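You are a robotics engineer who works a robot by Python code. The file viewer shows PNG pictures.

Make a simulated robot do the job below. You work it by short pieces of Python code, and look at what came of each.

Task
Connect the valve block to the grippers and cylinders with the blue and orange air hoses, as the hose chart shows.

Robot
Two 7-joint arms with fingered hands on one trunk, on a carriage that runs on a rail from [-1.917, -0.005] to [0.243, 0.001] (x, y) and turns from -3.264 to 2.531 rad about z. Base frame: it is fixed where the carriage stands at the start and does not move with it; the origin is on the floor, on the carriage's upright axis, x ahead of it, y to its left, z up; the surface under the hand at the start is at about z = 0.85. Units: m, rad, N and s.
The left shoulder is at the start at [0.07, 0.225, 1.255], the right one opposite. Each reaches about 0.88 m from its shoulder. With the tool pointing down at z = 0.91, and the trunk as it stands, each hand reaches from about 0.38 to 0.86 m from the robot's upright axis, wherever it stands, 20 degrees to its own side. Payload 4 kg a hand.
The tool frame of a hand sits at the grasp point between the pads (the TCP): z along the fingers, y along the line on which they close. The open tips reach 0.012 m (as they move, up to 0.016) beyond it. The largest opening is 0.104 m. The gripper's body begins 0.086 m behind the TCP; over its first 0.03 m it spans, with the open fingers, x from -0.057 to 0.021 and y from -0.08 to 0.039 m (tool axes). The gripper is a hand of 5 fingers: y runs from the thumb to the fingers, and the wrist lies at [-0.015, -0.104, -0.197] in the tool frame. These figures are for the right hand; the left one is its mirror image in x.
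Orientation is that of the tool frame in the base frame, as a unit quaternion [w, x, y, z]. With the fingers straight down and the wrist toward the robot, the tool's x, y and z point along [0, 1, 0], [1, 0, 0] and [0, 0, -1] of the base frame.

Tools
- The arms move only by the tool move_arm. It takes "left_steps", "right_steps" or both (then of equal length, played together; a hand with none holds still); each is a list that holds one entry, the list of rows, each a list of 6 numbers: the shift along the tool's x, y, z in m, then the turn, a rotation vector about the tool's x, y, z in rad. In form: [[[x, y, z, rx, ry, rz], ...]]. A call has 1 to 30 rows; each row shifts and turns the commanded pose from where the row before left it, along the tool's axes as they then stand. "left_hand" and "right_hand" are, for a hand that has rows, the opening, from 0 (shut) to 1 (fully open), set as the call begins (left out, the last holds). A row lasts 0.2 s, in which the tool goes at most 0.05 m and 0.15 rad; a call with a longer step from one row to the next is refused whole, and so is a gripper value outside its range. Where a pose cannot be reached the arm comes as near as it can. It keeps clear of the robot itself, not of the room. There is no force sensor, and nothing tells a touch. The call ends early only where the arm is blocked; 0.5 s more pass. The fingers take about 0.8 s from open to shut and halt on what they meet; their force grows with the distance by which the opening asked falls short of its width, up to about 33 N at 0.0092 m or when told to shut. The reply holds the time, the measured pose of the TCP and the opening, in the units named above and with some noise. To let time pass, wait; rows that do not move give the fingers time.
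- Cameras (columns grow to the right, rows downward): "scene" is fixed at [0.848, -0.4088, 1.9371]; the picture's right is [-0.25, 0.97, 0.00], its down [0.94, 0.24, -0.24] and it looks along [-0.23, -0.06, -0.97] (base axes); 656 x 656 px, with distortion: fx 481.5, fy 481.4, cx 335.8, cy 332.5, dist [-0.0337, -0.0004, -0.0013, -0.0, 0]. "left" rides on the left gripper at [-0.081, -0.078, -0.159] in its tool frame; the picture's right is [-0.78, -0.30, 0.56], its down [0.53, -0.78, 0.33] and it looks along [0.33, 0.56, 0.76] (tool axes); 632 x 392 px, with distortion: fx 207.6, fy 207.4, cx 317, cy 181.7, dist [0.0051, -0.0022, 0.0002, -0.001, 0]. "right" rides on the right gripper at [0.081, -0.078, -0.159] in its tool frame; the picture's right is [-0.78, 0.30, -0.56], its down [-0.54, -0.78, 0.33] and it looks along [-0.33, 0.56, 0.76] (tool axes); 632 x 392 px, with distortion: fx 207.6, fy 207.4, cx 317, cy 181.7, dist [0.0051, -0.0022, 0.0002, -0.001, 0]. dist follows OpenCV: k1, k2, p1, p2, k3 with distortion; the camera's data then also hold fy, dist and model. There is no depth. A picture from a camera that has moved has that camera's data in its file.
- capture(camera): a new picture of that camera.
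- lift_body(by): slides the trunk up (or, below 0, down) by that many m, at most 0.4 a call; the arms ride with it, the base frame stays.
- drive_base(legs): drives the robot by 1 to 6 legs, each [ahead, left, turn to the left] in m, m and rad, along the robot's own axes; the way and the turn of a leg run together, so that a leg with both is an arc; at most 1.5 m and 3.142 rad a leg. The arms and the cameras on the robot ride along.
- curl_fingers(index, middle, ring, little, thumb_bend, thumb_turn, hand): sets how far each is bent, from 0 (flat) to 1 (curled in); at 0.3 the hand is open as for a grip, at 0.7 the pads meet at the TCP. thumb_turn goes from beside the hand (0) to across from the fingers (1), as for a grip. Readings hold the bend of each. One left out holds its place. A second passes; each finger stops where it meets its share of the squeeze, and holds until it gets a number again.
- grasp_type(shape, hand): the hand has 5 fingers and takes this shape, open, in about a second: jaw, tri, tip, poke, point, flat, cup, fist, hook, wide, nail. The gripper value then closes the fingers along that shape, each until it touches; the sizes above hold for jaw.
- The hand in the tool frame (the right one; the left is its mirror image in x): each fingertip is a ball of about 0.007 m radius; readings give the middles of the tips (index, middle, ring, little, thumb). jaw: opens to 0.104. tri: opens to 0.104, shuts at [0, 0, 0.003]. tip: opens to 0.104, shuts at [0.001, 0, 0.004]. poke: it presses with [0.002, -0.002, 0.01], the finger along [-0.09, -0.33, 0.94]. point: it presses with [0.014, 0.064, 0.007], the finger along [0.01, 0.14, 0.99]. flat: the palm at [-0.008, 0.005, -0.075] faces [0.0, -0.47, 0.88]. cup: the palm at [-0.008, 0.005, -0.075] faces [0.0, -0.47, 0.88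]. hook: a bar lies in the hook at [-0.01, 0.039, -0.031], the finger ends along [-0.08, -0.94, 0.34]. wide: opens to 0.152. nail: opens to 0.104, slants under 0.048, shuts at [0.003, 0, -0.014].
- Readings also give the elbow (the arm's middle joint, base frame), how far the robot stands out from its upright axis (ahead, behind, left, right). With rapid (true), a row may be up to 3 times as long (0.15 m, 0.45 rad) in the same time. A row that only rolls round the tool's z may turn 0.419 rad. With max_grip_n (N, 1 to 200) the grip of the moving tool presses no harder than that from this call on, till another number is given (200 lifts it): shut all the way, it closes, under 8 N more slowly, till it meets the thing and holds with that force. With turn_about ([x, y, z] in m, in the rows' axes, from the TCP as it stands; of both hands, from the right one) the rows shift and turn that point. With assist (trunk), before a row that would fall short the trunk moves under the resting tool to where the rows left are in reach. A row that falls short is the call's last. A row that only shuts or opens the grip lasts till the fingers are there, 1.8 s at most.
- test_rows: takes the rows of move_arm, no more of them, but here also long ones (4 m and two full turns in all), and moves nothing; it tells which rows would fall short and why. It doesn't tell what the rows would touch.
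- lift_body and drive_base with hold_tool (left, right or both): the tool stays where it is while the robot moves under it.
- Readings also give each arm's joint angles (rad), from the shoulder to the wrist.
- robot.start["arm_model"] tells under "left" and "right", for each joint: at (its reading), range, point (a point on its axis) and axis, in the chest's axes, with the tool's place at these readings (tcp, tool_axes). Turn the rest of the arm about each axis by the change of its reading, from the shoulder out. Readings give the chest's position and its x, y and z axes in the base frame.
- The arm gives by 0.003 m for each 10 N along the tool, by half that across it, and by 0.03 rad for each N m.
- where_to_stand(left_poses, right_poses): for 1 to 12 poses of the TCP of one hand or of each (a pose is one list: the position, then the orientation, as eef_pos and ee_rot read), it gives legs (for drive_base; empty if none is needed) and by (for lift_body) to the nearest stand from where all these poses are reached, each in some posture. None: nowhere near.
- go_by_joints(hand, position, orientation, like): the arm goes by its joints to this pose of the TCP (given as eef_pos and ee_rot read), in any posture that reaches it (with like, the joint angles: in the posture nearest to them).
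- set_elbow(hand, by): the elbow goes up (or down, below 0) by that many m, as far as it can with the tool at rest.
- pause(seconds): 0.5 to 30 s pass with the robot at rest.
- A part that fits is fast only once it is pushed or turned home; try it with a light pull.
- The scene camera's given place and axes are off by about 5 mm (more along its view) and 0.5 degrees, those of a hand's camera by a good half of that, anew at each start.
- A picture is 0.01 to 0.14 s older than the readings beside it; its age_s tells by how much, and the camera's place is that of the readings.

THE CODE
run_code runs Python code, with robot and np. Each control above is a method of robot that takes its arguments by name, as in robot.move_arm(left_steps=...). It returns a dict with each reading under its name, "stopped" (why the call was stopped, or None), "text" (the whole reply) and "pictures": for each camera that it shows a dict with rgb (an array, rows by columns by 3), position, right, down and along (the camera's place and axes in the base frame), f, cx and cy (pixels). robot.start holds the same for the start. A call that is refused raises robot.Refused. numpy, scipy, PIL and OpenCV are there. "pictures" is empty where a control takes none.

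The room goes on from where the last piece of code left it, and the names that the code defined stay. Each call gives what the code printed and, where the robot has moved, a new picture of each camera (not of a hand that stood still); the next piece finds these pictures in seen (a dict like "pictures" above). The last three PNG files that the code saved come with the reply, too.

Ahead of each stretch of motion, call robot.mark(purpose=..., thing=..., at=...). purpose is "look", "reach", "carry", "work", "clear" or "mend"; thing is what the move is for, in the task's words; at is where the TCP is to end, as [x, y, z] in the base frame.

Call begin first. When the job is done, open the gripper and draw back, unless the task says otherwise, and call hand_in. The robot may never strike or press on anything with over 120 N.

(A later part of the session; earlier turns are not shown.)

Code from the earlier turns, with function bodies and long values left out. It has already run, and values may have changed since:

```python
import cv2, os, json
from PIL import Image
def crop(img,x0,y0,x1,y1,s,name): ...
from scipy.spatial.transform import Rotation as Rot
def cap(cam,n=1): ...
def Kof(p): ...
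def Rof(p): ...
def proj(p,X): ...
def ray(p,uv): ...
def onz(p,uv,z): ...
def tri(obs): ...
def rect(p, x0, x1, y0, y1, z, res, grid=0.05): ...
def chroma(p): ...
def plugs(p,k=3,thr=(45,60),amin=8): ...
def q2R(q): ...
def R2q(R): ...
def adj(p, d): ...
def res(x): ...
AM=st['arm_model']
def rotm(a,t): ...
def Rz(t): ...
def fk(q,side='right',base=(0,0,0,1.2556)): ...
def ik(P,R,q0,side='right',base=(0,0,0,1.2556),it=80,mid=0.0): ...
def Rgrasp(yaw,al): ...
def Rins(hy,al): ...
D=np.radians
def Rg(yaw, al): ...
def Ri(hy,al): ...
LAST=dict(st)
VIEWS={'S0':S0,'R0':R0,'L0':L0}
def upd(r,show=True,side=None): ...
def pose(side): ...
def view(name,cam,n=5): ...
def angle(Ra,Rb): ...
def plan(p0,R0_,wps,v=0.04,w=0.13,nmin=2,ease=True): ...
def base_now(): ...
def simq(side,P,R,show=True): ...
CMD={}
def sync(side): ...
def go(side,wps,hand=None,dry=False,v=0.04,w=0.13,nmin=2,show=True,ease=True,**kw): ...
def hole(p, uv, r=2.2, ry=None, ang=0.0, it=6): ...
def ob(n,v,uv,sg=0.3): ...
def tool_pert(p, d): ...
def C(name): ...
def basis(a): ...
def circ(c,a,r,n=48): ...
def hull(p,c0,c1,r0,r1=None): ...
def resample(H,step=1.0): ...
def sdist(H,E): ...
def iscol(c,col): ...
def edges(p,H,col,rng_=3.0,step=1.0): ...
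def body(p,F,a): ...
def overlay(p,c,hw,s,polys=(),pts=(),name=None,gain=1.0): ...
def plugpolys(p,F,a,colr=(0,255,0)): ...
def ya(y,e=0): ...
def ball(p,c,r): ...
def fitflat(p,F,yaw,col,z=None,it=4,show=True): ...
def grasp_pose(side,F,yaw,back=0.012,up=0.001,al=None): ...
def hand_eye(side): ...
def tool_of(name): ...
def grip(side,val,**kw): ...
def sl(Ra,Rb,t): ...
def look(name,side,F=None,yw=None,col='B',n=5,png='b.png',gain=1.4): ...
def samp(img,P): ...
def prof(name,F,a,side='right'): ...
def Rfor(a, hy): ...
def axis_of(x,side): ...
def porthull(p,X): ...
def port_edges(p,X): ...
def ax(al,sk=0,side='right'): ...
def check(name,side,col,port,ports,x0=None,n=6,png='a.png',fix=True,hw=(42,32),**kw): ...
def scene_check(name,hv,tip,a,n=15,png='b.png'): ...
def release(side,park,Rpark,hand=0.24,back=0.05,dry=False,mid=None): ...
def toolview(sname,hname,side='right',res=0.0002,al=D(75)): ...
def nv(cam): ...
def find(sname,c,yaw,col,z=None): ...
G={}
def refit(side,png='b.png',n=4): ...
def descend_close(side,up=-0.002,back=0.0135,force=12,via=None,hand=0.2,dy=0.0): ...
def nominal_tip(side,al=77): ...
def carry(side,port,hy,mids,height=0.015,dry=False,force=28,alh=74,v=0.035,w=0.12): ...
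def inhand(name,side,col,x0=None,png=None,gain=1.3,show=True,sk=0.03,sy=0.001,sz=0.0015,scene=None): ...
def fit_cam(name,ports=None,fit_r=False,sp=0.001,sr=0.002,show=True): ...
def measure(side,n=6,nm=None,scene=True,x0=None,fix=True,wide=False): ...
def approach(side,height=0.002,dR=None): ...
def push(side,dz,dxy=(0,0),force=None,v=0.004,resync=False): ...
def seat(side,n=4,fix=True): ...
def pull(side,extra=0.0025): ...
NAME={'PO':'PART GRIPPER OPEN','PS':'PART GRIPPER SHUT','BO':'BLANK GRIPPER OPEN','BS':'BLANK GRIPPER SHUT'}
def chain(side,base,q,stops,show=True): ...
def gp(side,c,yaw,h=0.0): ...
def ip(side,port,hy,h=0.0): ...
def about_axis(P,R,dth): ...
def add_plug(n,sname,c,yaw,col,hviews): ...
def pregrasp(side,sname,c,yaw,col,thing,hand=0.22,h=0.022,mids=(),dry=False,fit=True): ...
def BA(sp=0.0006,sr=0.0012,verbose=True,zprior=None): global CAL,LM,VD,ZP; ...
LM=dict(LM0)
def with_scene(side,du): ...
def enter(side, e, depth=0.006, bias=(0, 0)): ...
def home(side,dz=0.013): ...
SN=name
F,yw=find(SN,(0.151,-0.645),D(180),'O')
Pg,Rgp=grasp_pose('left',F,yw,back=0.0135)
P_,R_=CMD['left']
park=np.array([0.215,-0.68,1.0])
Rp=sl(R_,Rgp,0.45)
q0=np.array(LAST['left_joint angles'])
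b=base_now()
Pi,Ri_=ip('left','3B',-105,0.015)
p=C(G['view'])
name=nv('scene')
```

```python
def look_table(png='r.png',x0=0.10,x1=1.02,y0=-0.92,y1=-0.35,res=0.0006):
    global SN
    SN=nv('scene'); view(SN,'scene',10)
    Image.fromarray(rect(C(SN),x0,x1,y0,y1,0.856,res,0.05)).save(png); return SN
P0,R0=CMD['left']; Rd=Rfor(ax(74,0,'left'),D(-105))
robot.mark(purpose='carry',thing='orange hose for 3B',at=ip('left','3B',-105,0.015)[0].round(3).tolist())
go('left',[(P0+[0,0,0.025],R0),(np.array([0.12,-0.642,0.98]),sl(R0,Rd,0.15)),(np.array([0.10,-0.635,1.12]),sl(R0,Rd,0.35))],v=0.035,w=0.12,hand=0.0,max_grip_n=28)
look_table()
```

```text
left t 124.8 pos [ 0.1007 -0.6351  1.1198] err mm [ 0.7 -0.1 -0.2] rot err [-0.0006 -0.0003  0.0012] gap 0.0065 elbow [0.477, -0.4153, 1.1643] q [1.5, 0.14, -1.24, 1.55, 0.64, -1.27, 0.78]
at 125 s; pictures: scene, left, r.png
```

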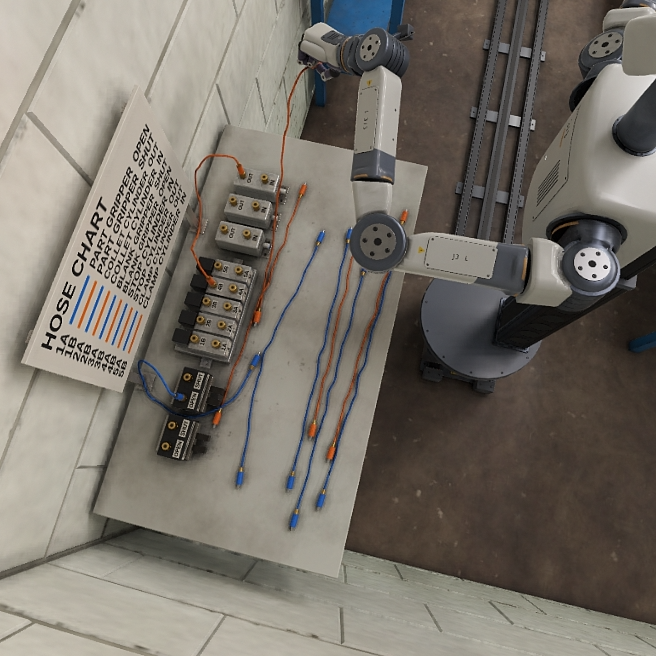

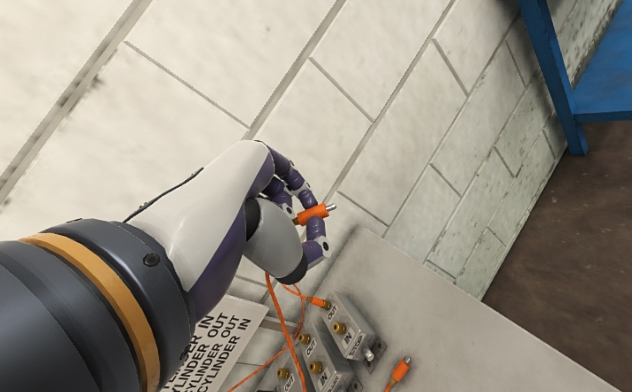

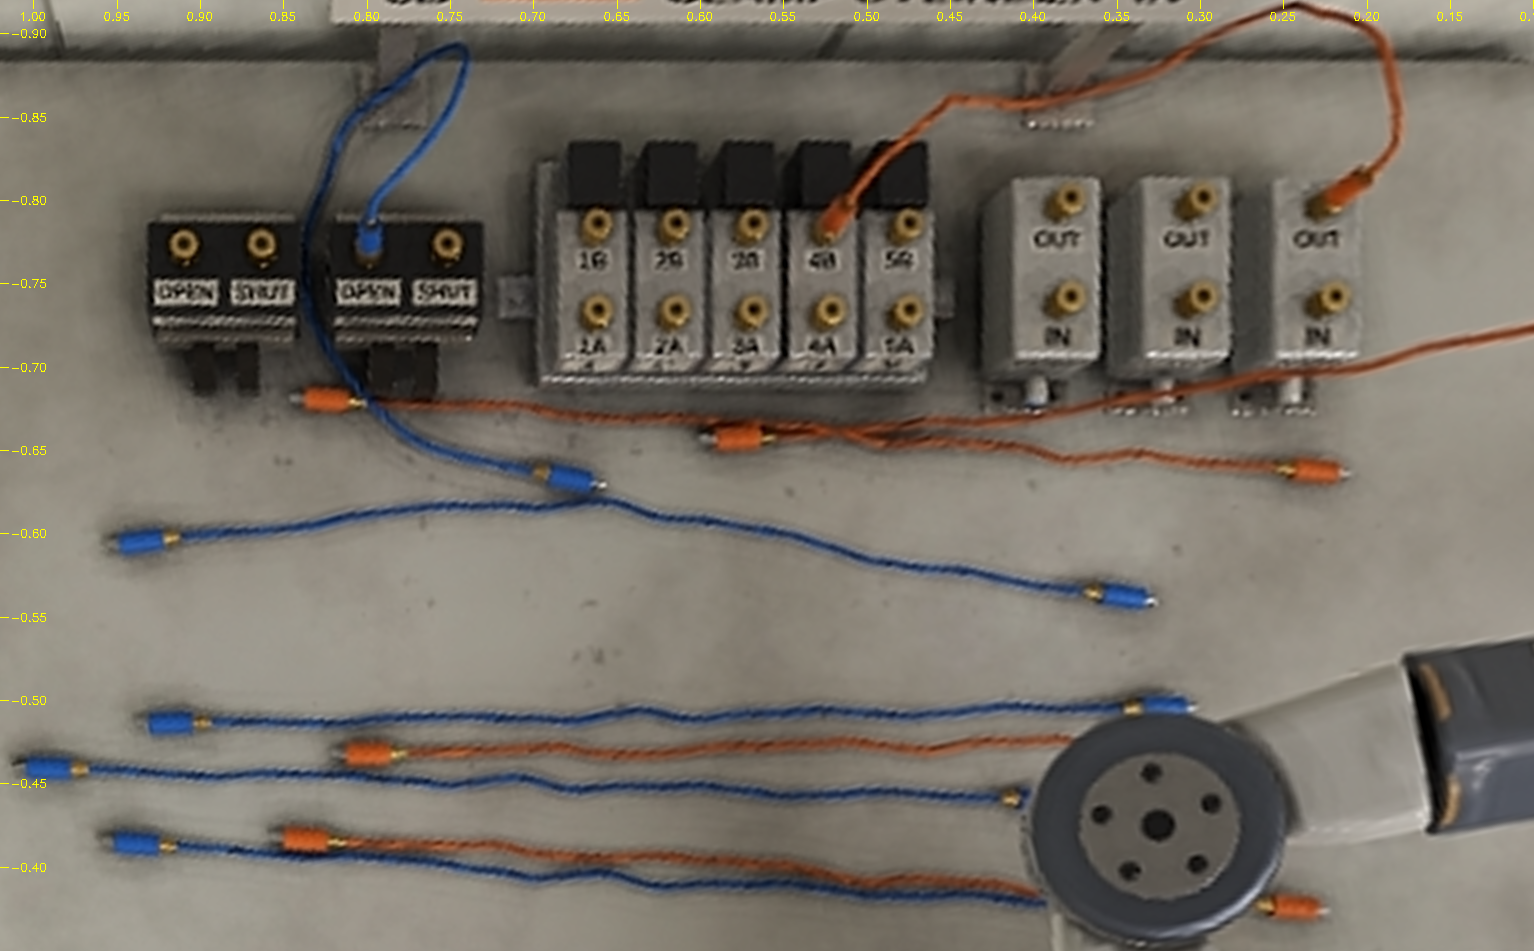

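```python
go('left',[(np.array([0.112,-0.535,1.145]),sl(R0,Rd,0.45)),(np.array([0.11,-0.50,1.215]),sl(R0,Rd,0.55))],v=0.035,w=0.12)
look_table()
```

```text
left t 127.1 pos [ 0.1105 -0.4994  1.215 ] err mm [0.5 0.6 0. ] rot err [0.0018 0.0039 0.0014] gap 0.006 elbow [0.4983, -0.4119, 1.2331] q [1.7, 0.19, -1.21, 1.99, 0.71, -1.49, 0.66]
at 128 s; pictures: scene, left, r.png
```

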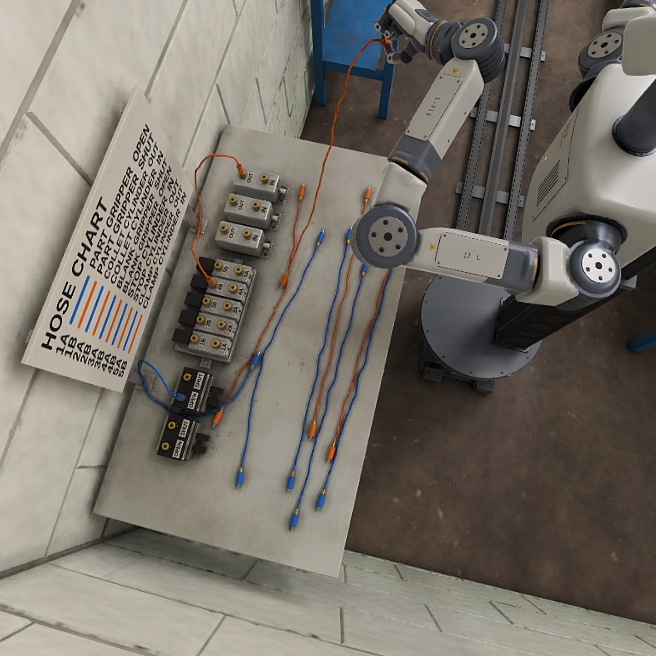

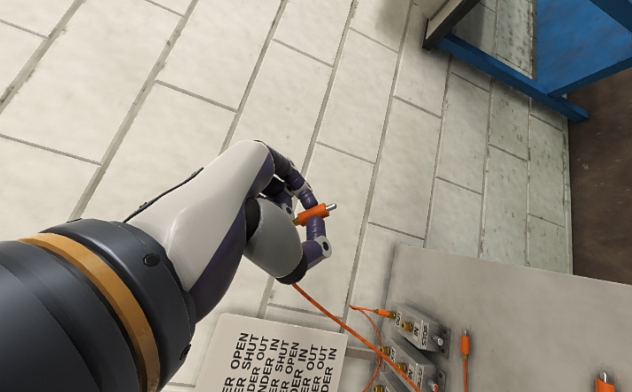

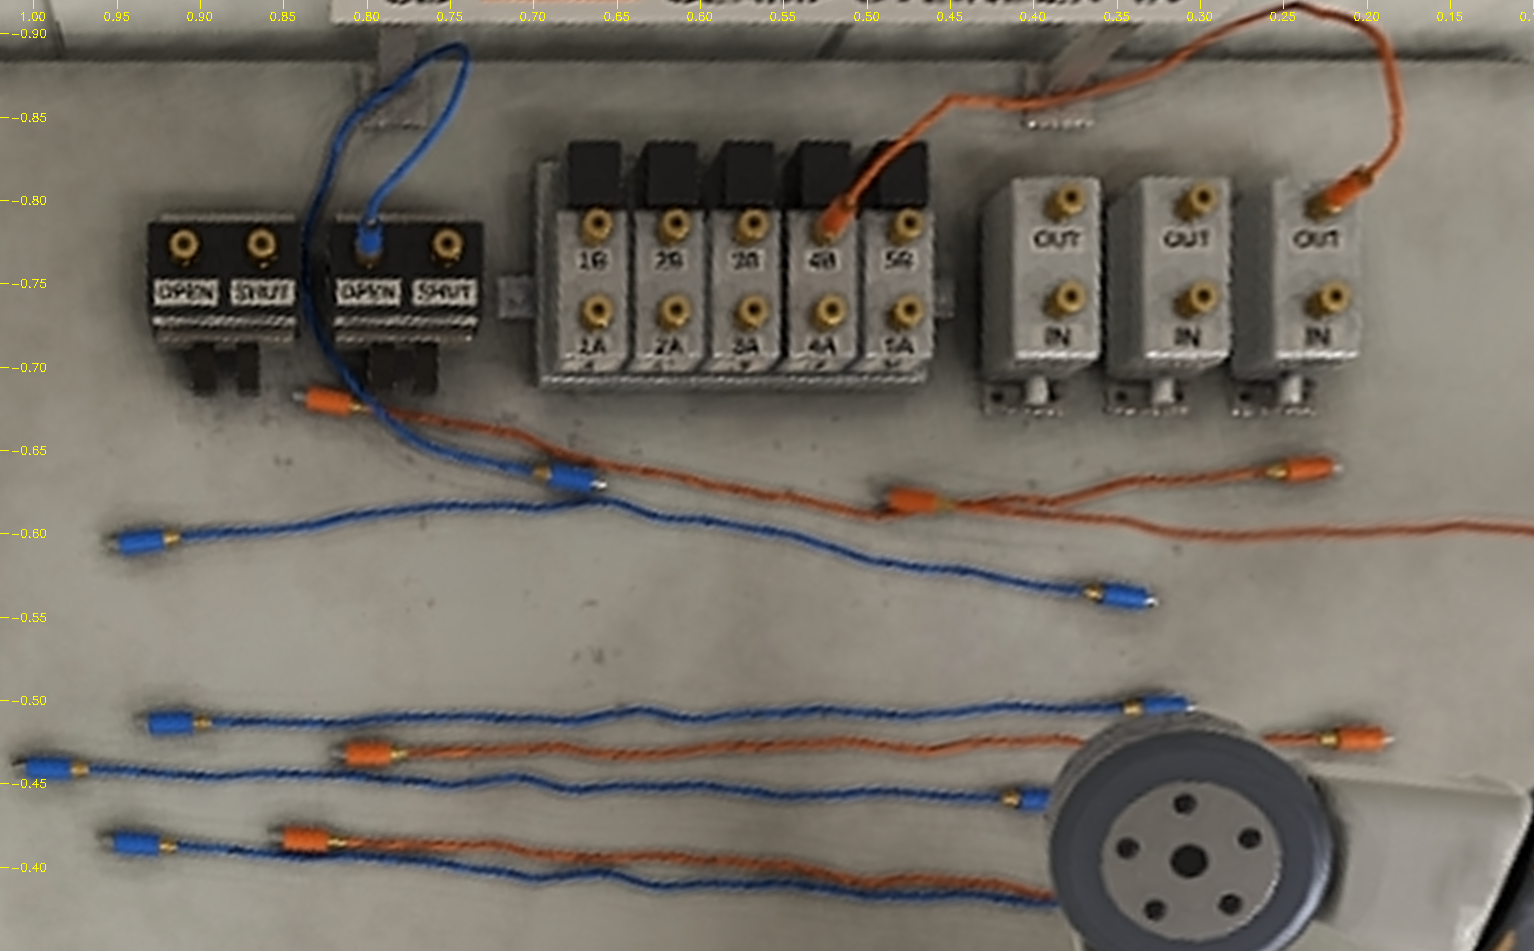

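```python
Rh=sl(R0,Rd,0.6)
wp1=[(np.array([0.24,-0.535,1.335]),Rh),(np.array([0.42,-0.565,1.43]),Rh),(np.array([0.60,-0.545,1.44]),Rh),(np.array([0.72,-0.53,1.43]),Rh)]
go('left',wp1,dry=True,v=0.035)
q=chain('left',base_now(),np.array(LAST['left_joint angles']),[('hang',wp1),('lay',[(np.array([0.69,-0.53,1.36]),Rh),(np.array([0.55,-0.54,1.25]),sl(R0,Rd,0.7)),(np.array([0.50,-0.65,1.10]),sl(R0,Rd,0.85)),(np.array([0.57,-0.755,1.0]),Rd),ip('left','3B',-105,0.015)])])
```

```text
21 rows
sim q [ 2.06  1.17 -0.89  1.13  1.84 -1.56 -1.  ] margin 0.44 err 0.0000 min elbow z 1.248
every row is in reach
left fingertips at the last pose, as now bent (base frame): [[0.712, -0.519, 1.44], [0.729, -0.49, 1.476], [0.74, -0.495, 1.49], [0.747, -0.499, 1.5], [0.73, -0.51, 1.435]]
  hang   [ 2.   1.2 -0.8  1.1  1.8 -1.6 -1. ] margin 0.43 err 0.000 elbow [ 0.76 -0.21  1.26] min z 1.25 17
  lay    [ 0.9  0.7 -0.5  0.8  2.1 -1.1 -2.8] margin 0.17 err 0.000 elbow [ 0.66 -0.31  1.03] min z 1.03 17
at 129 s; pictures: scene
```

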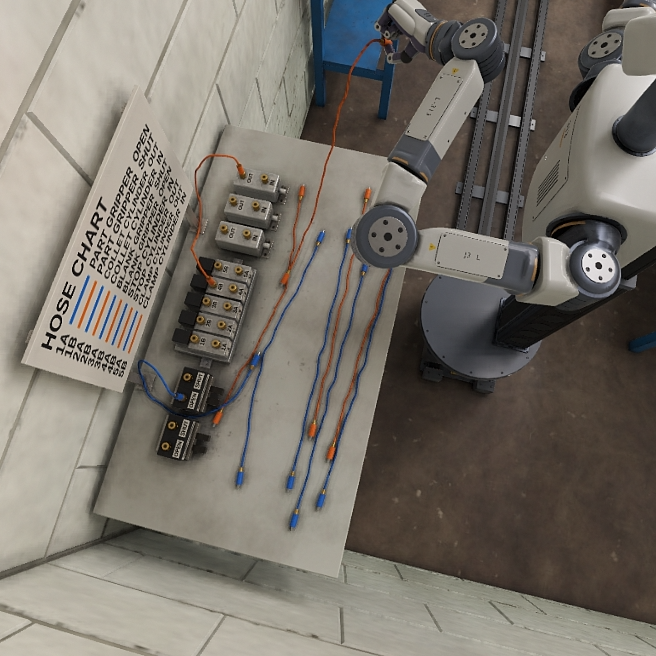

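```python
q0=np.array(LAST['left_joint angles'])
for fr in [(0.7,0.9,1.0,1.0),(0.65,0.8,0.9,0.9)]:
  for xe in (0.66,0.72):
    wp1=[(np.array([0.24,-0.535,1.335]),sl(R0,Rd,fr[0])),(np.array([0.40,-0.56,1.43]),sl(R0,Rd,fr[1]))]
    wp2=[(np.array([0.56,-0.54,1.44]),sl(R0,Rd,fr[2])),(np.array([xe,-0.53,1.42]),sl(R0,Rd,fr[3]))]
    print(fr,xe)
    q=chain('left',base_now(),q0,[('hang',wp1),('over',wp2),('lay',[(np.array([xe-0.03,-0.53,1.36]),sl(R0,Rd,fr[3])),(np.array([0.52,-0.55,1.25]),Rd)]),('down',[(np.array([0.50,-0.66,1.10]),Rd),(np.array([0.57,-0.755,1.0]),Rd),ip('left','3B',-105,0.015)])])
Rd2=Rfor(ax(74,0,'left'),D(-75))
wp1=[(np.array([0.24,-0.535,1.335]),sl(R0,Rd2,0.7)),(np.array([0.40,-0.56,1.43]),sl(R0,Rd2,0.9))]
wp2=[(np.array([0.56,-0.54,1.44]),Rd2),(np.array([0.70,-0.53,1.42]),Rd2)]
q=chain('left',base_now(),q0,[('hang',wp1),('over',wp2),('lay',[(np.array([0.67,-0.53,1.36]),Rd2),(np.array([0.52,-0.55,1.25]),Rd2)]),('down',[(np.array([0.50,-0.66,1.10]),sl(Rd2,Rd,0.5)),(np.array([0.57,-0.755,1.0]),Rd),ip('left','3B',-105,0.015)])])
```

```text
(0.7, 0.9, 1.0, 1.0) 0.66
  hang   [ 1.9  0.9 -0.9  1.7  1.7 -1.1 -1. ] margin 0.51 err 0.000 elbow [ 0.71 -0.3   1.26] min z 1.25 10
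  over   [ 1.7  1.2 -0.6  1.3  2.1 -1.5 -1.8] margin 0.49 err 0.000 elbow [ 0.77 -0.21  1.22] min z 1.22 7
  lay    [ 1.   1.4 -0.6  1.9  2.3 -0.8 -1.9] margin 0.50 err 0.000 elbow [ 0.8  -0.14  1.17] min z 1.17 6
  down   [ 0.9  0.6 -0.4  0.8  2.  -1.2 -2.8] margin 0.19 err 0.000 elbow [ 0.65 -0.31  1.02] min z 1.02 10
(0.7, 0.9, 1.0, 1.0) 0.72
  hang   [ 1.9  0.9 -0.9  1.7  1.7 -1.1 -1. ] margin 0.51 err 0.000 elbow [ 0.71 -0.3   1.26] min z 1.25 10
  over   [ 1.8  1.2 -0.6  1.   2.1 -1.7 -2. ] margin 0.33 err 0.000 elbow [ 0.77 -0.22  1.23] min z 1.22 9
  lay    [ 1.1  1.4 -0.6  1.9  2.3 -0.8 -1.9] margin 0.39 err 0.000 elbow [ 0.8  -0.14  1.17] min z 1.17 8
  down   [ 0.9  0.6 -0.4  0.8  2.  -1.2 -2.8] margin 0.19 err 0.000 elbow [ 0.65 -0.31  1.02] min z 1.02 10
(0.65, 0.8, 0.9, 0.9) 0.66
  hang   [ 1.9  0.9 -0.9  1.7  1.6 -1.2 -0.7] margin 0.52 err 0.000 elbow [ 0.7  -0.3   1.27] min z 1.25 10
  over   [ 1.7  1.2 -0.6  1.3  2.1 -1.5 -1.6] margin 0.55 err 0.000 elbow [ 0.77 -0.21  1.22] min z 1.22 7
  lay    [ 1.1  1.5 -0.7  1.9  2.3 -0.8 -1.9] margin 0.53 err 0.000 elbow [ 0.8  -0.14  1.18] min z 1.18 6
  down   [ 0.9  0.6 -0.4  0.8  2.  -1.1 -2.8] margin 0.19 err 0.000 elbow [ 0.65 -0.31  1.03] min z 1.03 10
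(0.65, 0.8, 0.9, 0.9) 0.72
  hang   [ 1.9  0.9 -0.9  1.7  1.6 -1.2 -0.7] margin 0.52 err 0.000 elbow [ 0.7  -0.3   1.27] min z 1.25 10
  over   [ 1.8  1.2 -0.6  1.1  2.1 -1.6 -1.7] margin 0.41 err 0.000 elbow [ 0.77 -0.21  1.23] min z 1.23 9
  lay    [ 1.1  1.5 -0.7  1.9  2.3 -0.8 -1.9] margin 0.42 err 0.000 elbow [ 0.8  -0.14  1.18] min z 1.18 8
  down   [ 0.9  0.6 -0.4  0.8  2.  -1.1 -2.8] margin 0.18 err 0.000 elbow [ 0.65 -0.31  1.03] min z 1.03 10
  hang   [ 2.1  0.8 -1.2  1.8  1.3 -1.3 -0.4] margin 0.47 err 0.000 elbow [ 0.69 -0.29  1.32] min z 1.25 10
  over   [ 1.9  1.4 -0.9  1.6  1.8 -1.2 -1.4] margin 0.67 err 0.000 elbow [ 0.79 -0.15  1.22] min z 1.22 8
  lay    [ 1.6  1.4 -1.1  2.3  1.2 -0.8 -0.7] margin 0.26 err 0.000 elbow [ 0.79 -0.15  1.2 ] min z 1.19 7
  down   [ 0.9  0.7 -0.6  0.8  2.2 -1.1 -2.9] margin 0.15 err 0.000 elbow [ 0.66 -0.31  1.04] min z 1.04 10
at 129 s; pictures: none, as the robot has not moved
```

```python
def test(side,wps,p0=None):
    p0,R0_=CMD[side]; rows,P,R=plan(p0,R0_,wps,0.048,0.14)
    k=int(np.ceil(len(rows)/30)); idx=list(range(0,len(P)-1,k))+[len(P)-1]
    rr=[[float(a) for a in np.r_[R[i].T@(P[j]-P[i]),Rot.from_matrix(R[i].T@R[j]).as_rotvec()]] for i,j in zip(idx[:-1],idx[1:])]
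    print(len(rows),'rows:',robot.test_rows(**{side+'_steps':[rr]})['text'].split('\n')[0][:600])
wp1=[(np.array([0.24,-0.535,1.335]),sl(R0,Rd,0.62)),(np.array([0.42,-0.555,1.43]),sl(R0,Rd,0.7))]
wp2=[(np.array([0.64,-0.53,1.42]),sl(R0,Rd,0.75)),(np.array([0.61,-0.53,1.36]),sl(R0,Rd,0.75)),(np.array([0.46,-0.55,1.23]),sl(R0,Rd,0.75)),(np.array([0.45,-0.66,1.08]),sl(R0,Rd,0.8)),(np.array([0.57,-0.755,1.0]),Rd),ip('left','3B',-105,0.015)]
test('left',wp1+wp2)
q=chain('left',base_now(),q0,[('hang',wp1),('rest',wp2)])
go('left',wp1,v=0.035,w=0.12)
look_table()
```

```text
36 rows: every row is in reach
  hang   [ 1.9  0.9 -0.9  1.7  1.6 -1.3 -0.5] margin 0.52 err 0.000 elbow [ 0.71 -0.29  1.28] min z 1.25 10
  rest   [ 0.9  0.6 -0.4  0.8  2.  -1.2 -2.8] margin 0.19 err 0.000 elbow [ 0.65 -0.31  1.03] min z 1.03 35
left t 132.5 pos [ 0.4211 -0.5541  1.4327] err mm [1.1 0.9 2.7] rot err [0.0019 0.0041 0.0024] gap 0.0061 elbow [0.6987, -0.3113, 1.2608] q [1.86, 0.84, -0.76, 1.69, 1.51, -1.34, -0.49]
at 134 s; pictures: scene, left, r.png
```

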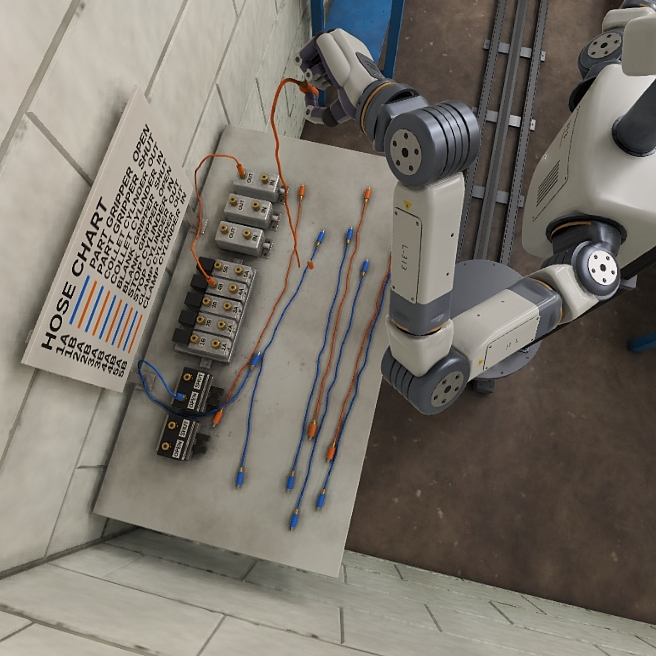

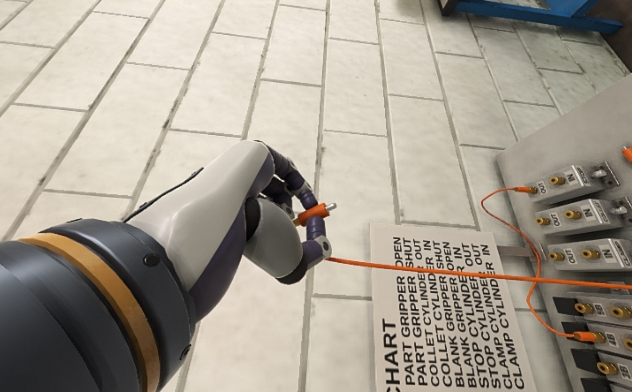

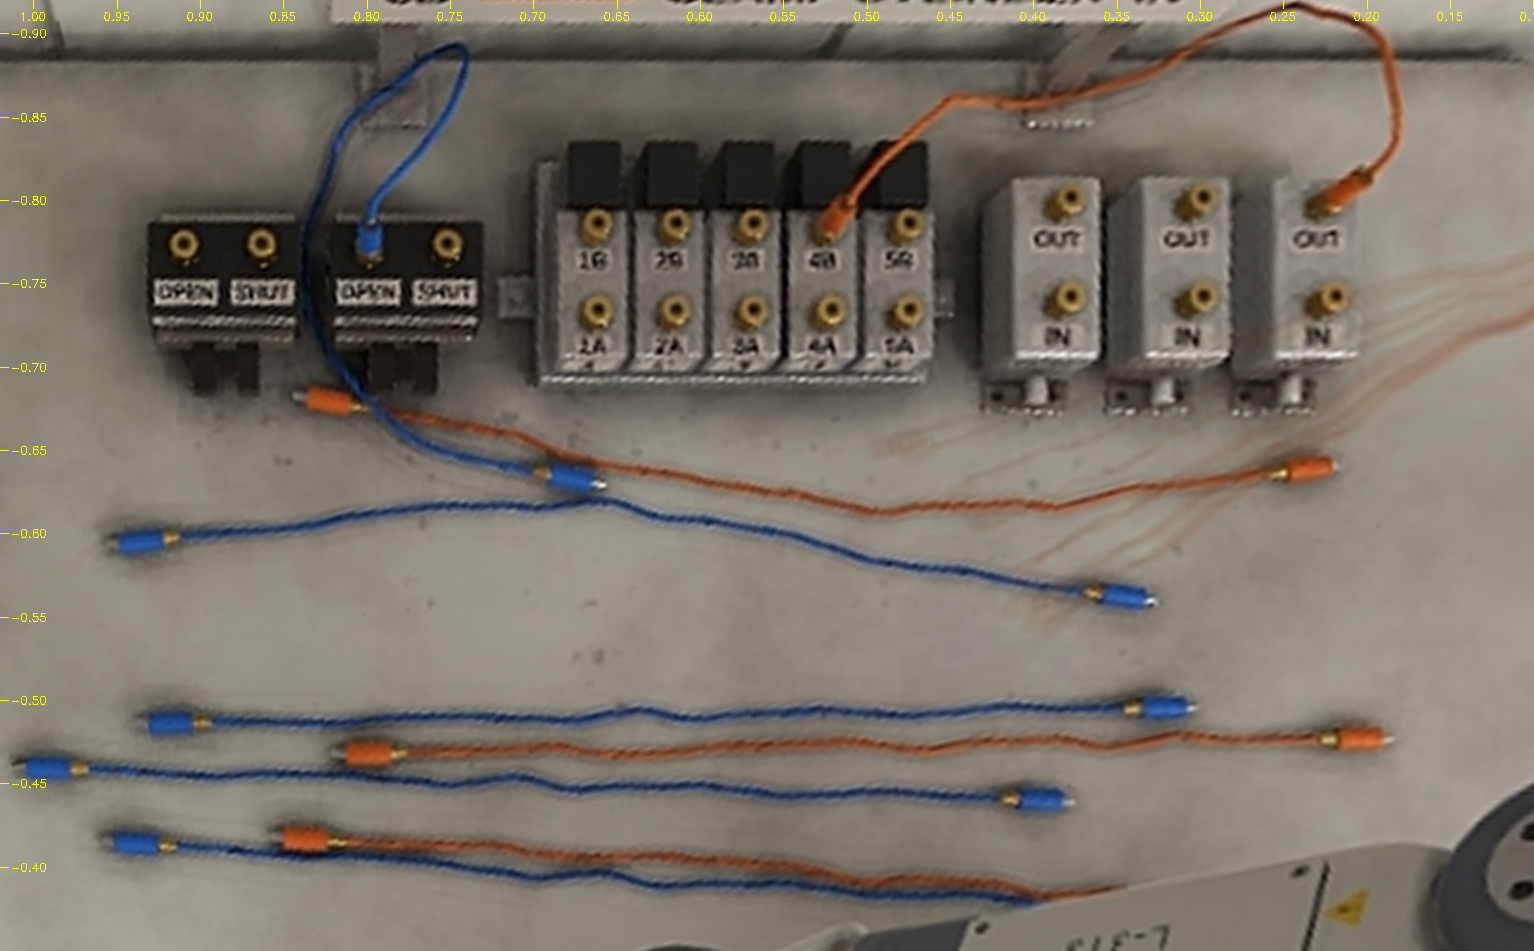

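```python
bg=VIEWS[SN]['rgbf']
def swing(n=14,box=(270,230,340,310),bgim=None):
    out=[];ims=[]
    for i in range(n):
        r=robot.capture(camera='scene'); p=r['pictures']['scene']; ims.append((r.get('t'),p['rgb'].astype(np.float32)))
    return ims
ims=swing(16)
med=np.median(np.array([i for _,i in ims]),0)
tiles=[]
for t,i in ims:
    tiles.append(cv2.resize(i[225:310,265:340].astype(np.uint8),None,fx=2.5,fy=2.5,interpolation=cv2.INTER_CUBIC))
    cv2.putText(tiles[-1],str(t),(2,14),0,0.5,(255,255,0),1)
Image.fromarray(np.vstack([np.hstack(tiles[:8]),np.hstack(tiles[8:])])).save('a.png')
```

```text
at 138 s; pictures: a.png
```

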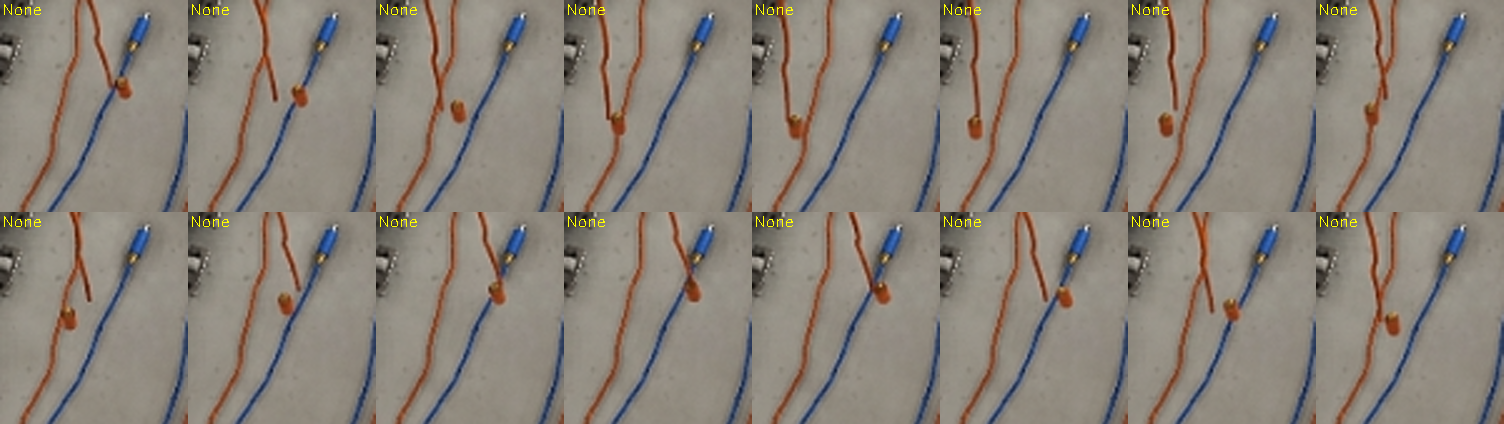

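```python
print(onz(C(SN),np.array([296.8,268.2]),0.95)-CMD['left'][0])
Rh=sl(R0,Rd,0.7)
go('left',[(np.array([0.60,-0.535,1.425]),Rh),(np.array([0.72,-0.522,1.40]),Rh),(np.array([0.69,-0.522,1.338]),Rh),(np.array([0.58,-0.523,1.322]),Rh),(np.array([0.46,-0.527,1.275]),Rh),(np.array([0.42,-0.535,1.19]),Rh)],v=0.028,w=0.12)
look_table()
```

```text
[ 0.05383826 -0.02538299 -0.48      ]
left t 146.4 pos [ 0.4213 -0.5341  1.1896] err mm [ 1.3  0.9 -0.4] rot err [0.0019 0.0041 0.0024] gap 0.0062 elbow [0.7782, -0.2065, 1.1562] q [1.22, 1.26, -0.79, 2.28, 1.24, -0.8, -0.3]
at 147 s; pictures: scene, left, r.png
```

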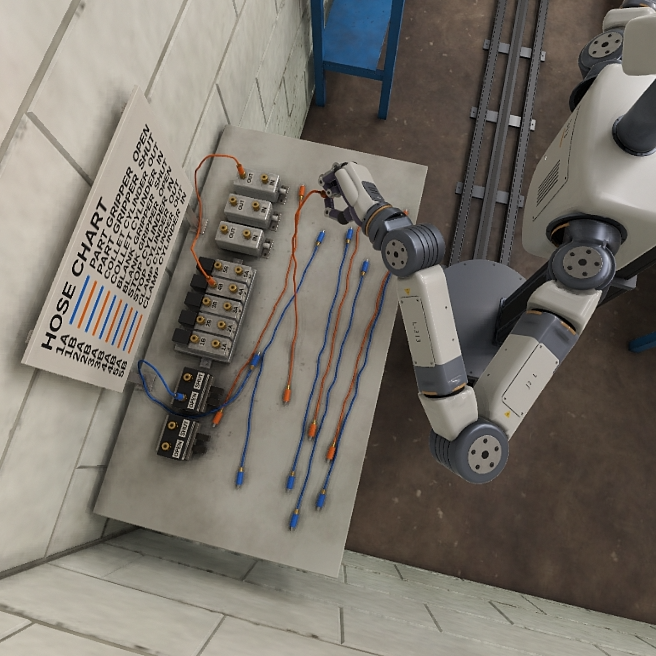

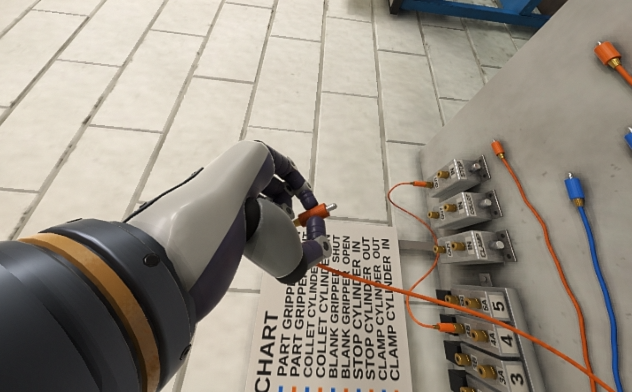

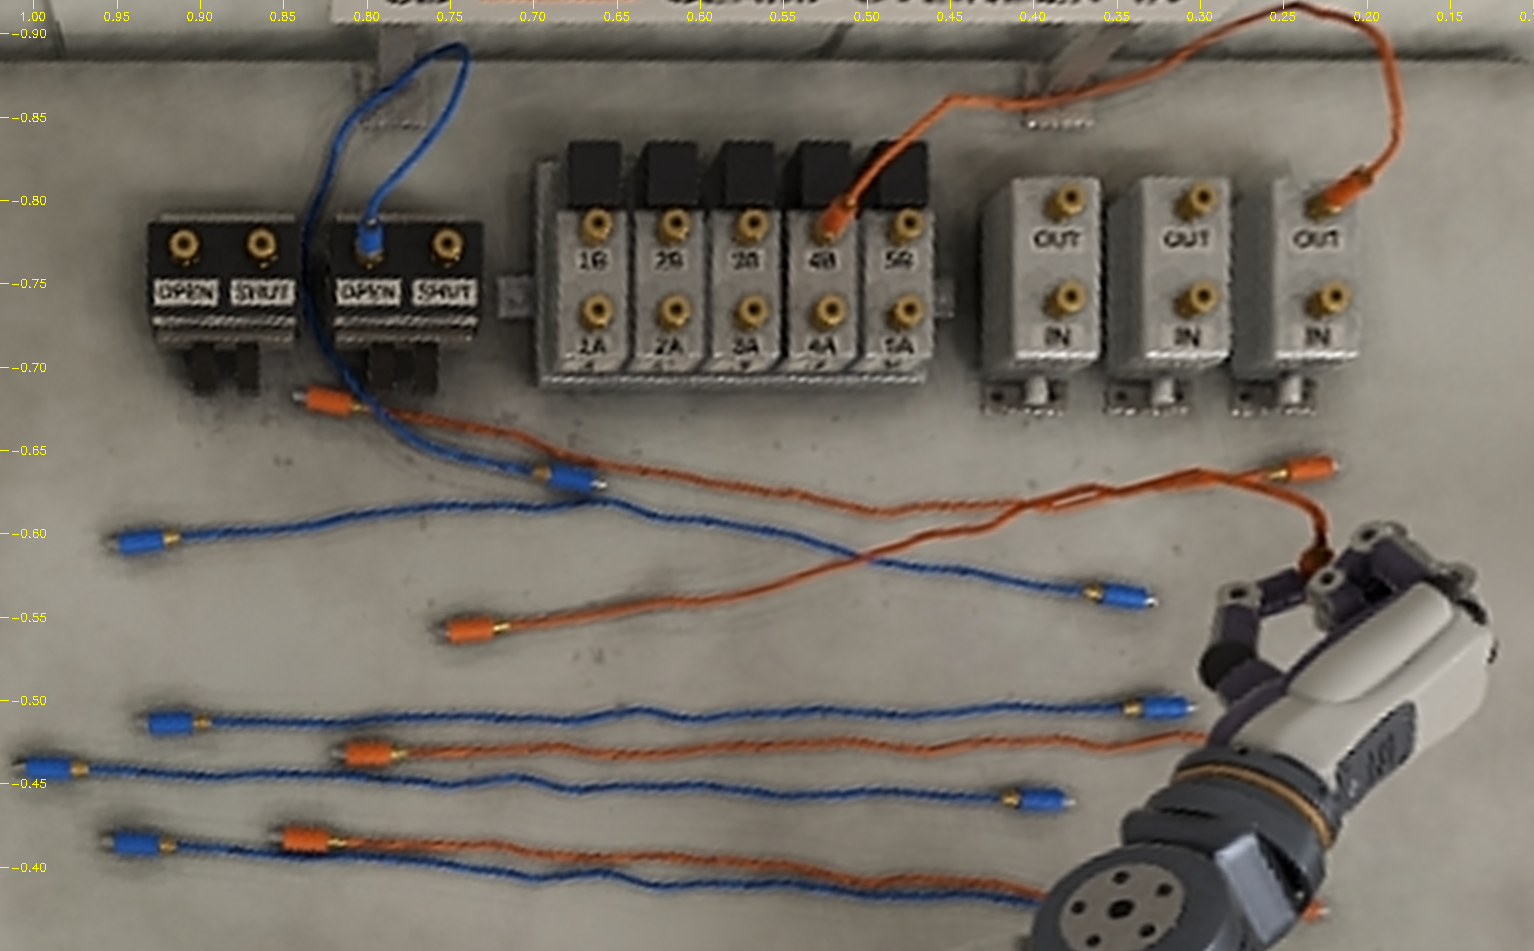

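```python
def carry(side,port,hy,mids,height=0.015,dry=False,force=28,alh=74,v=0.035,w=0.12,lift=True,over=0.02):
    P0,R0_=CMD[side]; Rd=Rfor(ax(alh,0,side),D(hy)); Pt=LM[port]+[0,0,height]-Rd@nominal_tip(side)
    wp=([(P0+[0,0,0.025],R0_)] if lift else [])+[(np.array(m[:3],float),sl(R0_,Rd,m[3]) if np.isscalar(m[3]) else m[3]) for m in mids]+[(Pt+[0,0,over],Rd),(Pt,Rd)]
    G.update(port=port,hy=hy,Rd=Rd)
    if dry:
        rows,P,R=plan(P0,R0_,wp,v,w); simq(side,P,R); test(side,wp); return Pt
    return go(side,wp,v=v,w=w,hand=0.0,max_grip_n=force)
for mids in ([(0.46,-0.64,1.07,0.3),(0.56,-0.745,1.01,0.85)],[(0.44,-0.62,1.03,0.2),(0.55,-0.73,0.995,0.7)],[(0.44,-0.62,1.05,0.0),(0.57,-0.74,1.0,0.4)]):
    print(carry('left','3B',-105,mids,dry=True,lift=False))
```

```text
sim q [ 0.89  0.62 -0.3   0.76  1.92 -1.17 -2.8 ] margin 0.20 err 0.0000 min elbow z 1.022
10 rows: every row is in reach
[ 0.57883726 -0.77668241  0.95787812]
sim q [ 0.89  0.63 -0.33  0.76  1.95 -1.16 -2.81] margin 0.20 err 0.0000 min elbow z 1.024
12 rows: every row is in reach
[ 0.57883726 -0.77668241  0.95787812]
sim q [ 0.88  0.61 -0.28  0.76  1.9  -1.18 -2.8 ] margin 0.20 err 0.0000 min elbow z 1.021
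15 rows: every row is in reach
[ 0.57883726 -0.77668241  0.95787812]
at 147 s; pictures: scene
```

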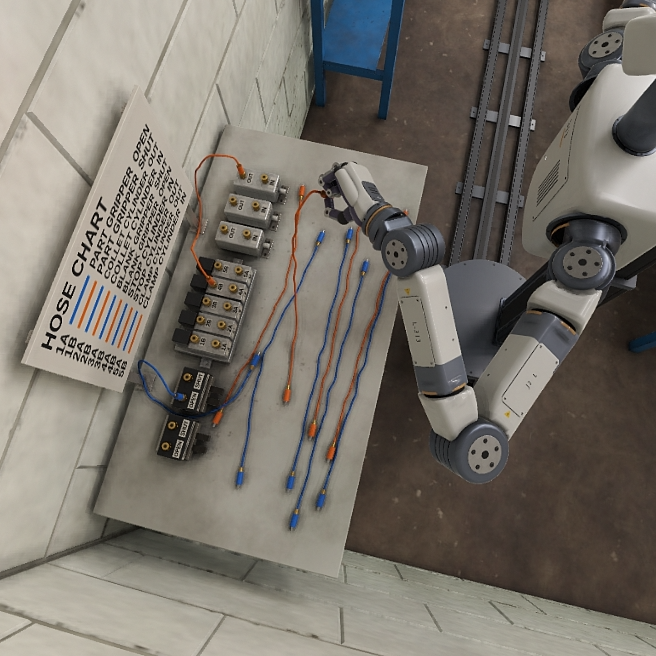

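```python
carry('left','3B',-105,[(0.46,-0.64,1.07,0.35),(0.56,-0.745,1.01,0.9)],lift=False,v=0.03)
e=measure('left',wide=True)
```

```text
left t 150.0 pos [ 0.5805 -0.7751  0.957 ] err mm [ 1.7  1.6 -0.9] rot err [-0.0067  0.0034  0.0059] gap 0.0061 elbow [0.6671, -0.3095, 1.0397] q [0.93, 0.71, -0.58, 0.76, 2.19, -1.08, -2.86]
L109 cam fix [ 0.7  2.2 -2.6 -1.8  0.9  2.8] bias 0.14 {'c3i': (19, 0.19), 'c2i': (9, 0.08), 'c1i': (12, 0.18), '5B': (17, 0.16), '5A': (16, 0.17), '4B': (9, 0.07), '4A': (20, 0.21), '3B': (9, 0.14), '2B': (50, 0.2), '2A': (34, 0.49), '1B': (51, 0.33), '1A': (65, 0.39)}
L109 centre [ -2.8  -1.8 -11.2] alpha 74.0 skew -0.5 bias -0.30 tip [-24.2  -2.   -5.1] tips [[-5.3, 9.0, -13.7], [-2.7, -11.9, -14.5]] axis [ 0.003 -0.005 -1.   ] cost 15
tool vs cmd [-0.   0.9  0.4] | tip - port [-0.4 -1.4 15.6] lateral 0.6 depth 1.3 gap 0.0061
at 150 s; pictures: scene, left, a.png
```

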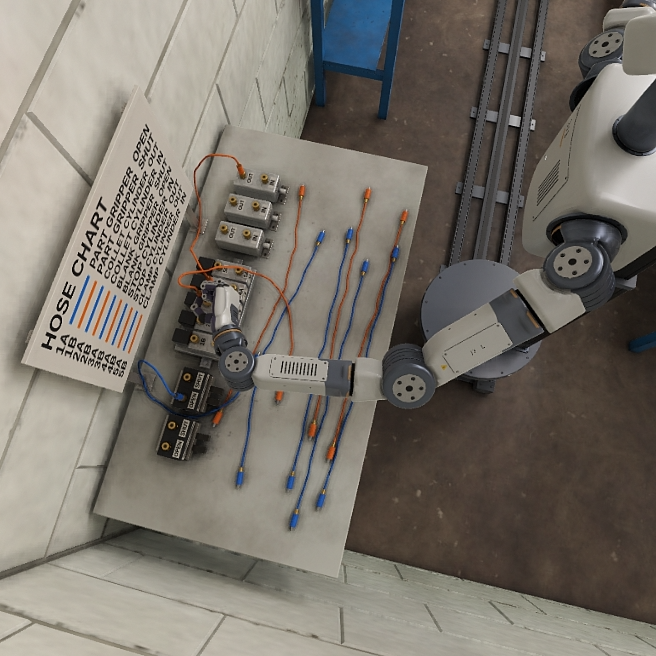

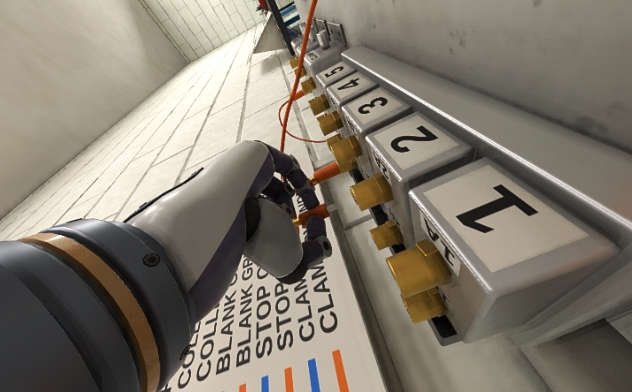

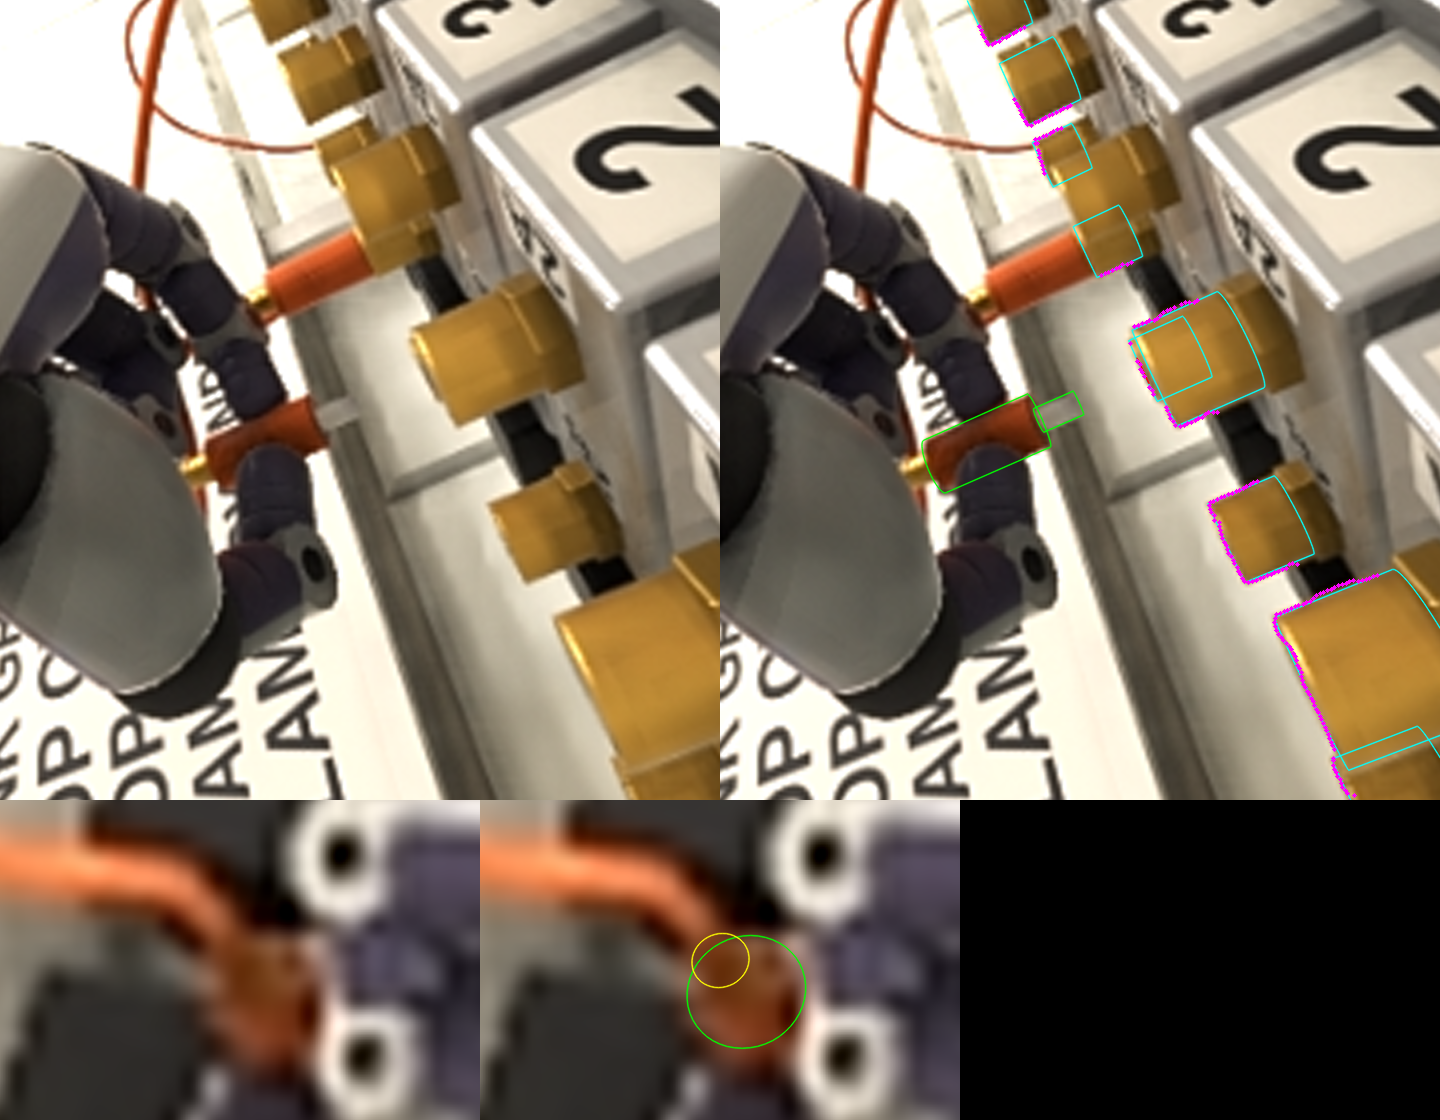

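```python
def insert1(side):
    port=G['port']
    robot.mark(purpose='work',thing='push the %s plug into %s'%('blue' if G['col']=='B' else 'orange',NAME.get(port,port)),at=(CMD[side][0]-[0,0,0.028]).round(3).tolist())
    approach(side,0.0025); e=measure(side,x0=G['x'],scene=False)
    if np.linalg.norm(e[:2])>0.003 or not(0.0003<e[2]<0.005): print('check'); return e
    Image.open('a.png').save('b.png')
    return enter(side,e)
e=insert1('left')
```

```text
left t 151.4 pos [ 0.5798 -0.7754  0.9453] err mm [ 0.6 -1.   0.2] rot err [-0.0007 -0.0029  0.002 ] gap 0.0061 elbow [0.6677, -0.3071, 1.0377] q [0.93, 0.71, -0.61, 0.74, 2.24, -1.07, -2.9]
L110 cam fix [ 0.4  1.2 -2.2 -1.1 -0.2  2.6] bias 0.18 {'c2i': (21, 0.2), 'c1i': (19, 0.23), '5B': (15, 0.48), '5A': (29, 0.18), '4B': (10, 0.07), '4A': (34, 0.28), '3A': (25, 0.27), '2B': (49, 0.16), '2A': (60, 0.37), '1B': (43, 0.22), '1A': (71, 0.41)}
L110 centre [ -3.3  -2.  -11.7] alpha 77.8 skew -1.3 bias -0.34 tip [-25.   -2.5  -6.9] tips [[-5.3, 9.0, -13.7], [-2.7, -11.9, -14.5]] axis [ 0.033  0.056 -0.998] cost 13
tool vs cmd [-0.3 -0.2  0.6] | tip - port [0.7 1.6 2.8] lateral -0.5 depth -1.6 gap 0.0061
L111 cam fix [-1.4  2.3 -0.7 -1.3 -0.1  1.6] bias 0.13 {'c3i': (13, 0.47), 'c2i': (22, 0.22), 'c1i': (20, 0.23), '5B': (15, 0.63), '5A': (32, 0.16), '4B': (9, 0.07), '4A': (37, 0.2), '3A': (33, 0.35), '2B': (50, 0.1), '2A': (61, 0.28), '1B': (44, 0.13), '1A': (78, 0.32)}
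L111 centre [ -2.1  -1.8 -12.1] alpha 75.4 skew -0.7 bias -0.37 tip [-23.6  -2.1  -6.5] tips [[-4.6, 9.3, -13.4], [-3.6, -11.8, -16.2]] axis [ 0.012  0.015 -1.   ] cost 6
tool vs cmd [1.1 1.1 2.2] | tip - port [ 1.1  1.3 -2.6] lateral -0.0 depth -1.7 gap 0.0059
at 153 s; pictures: scene, left, b.png, a.png
```

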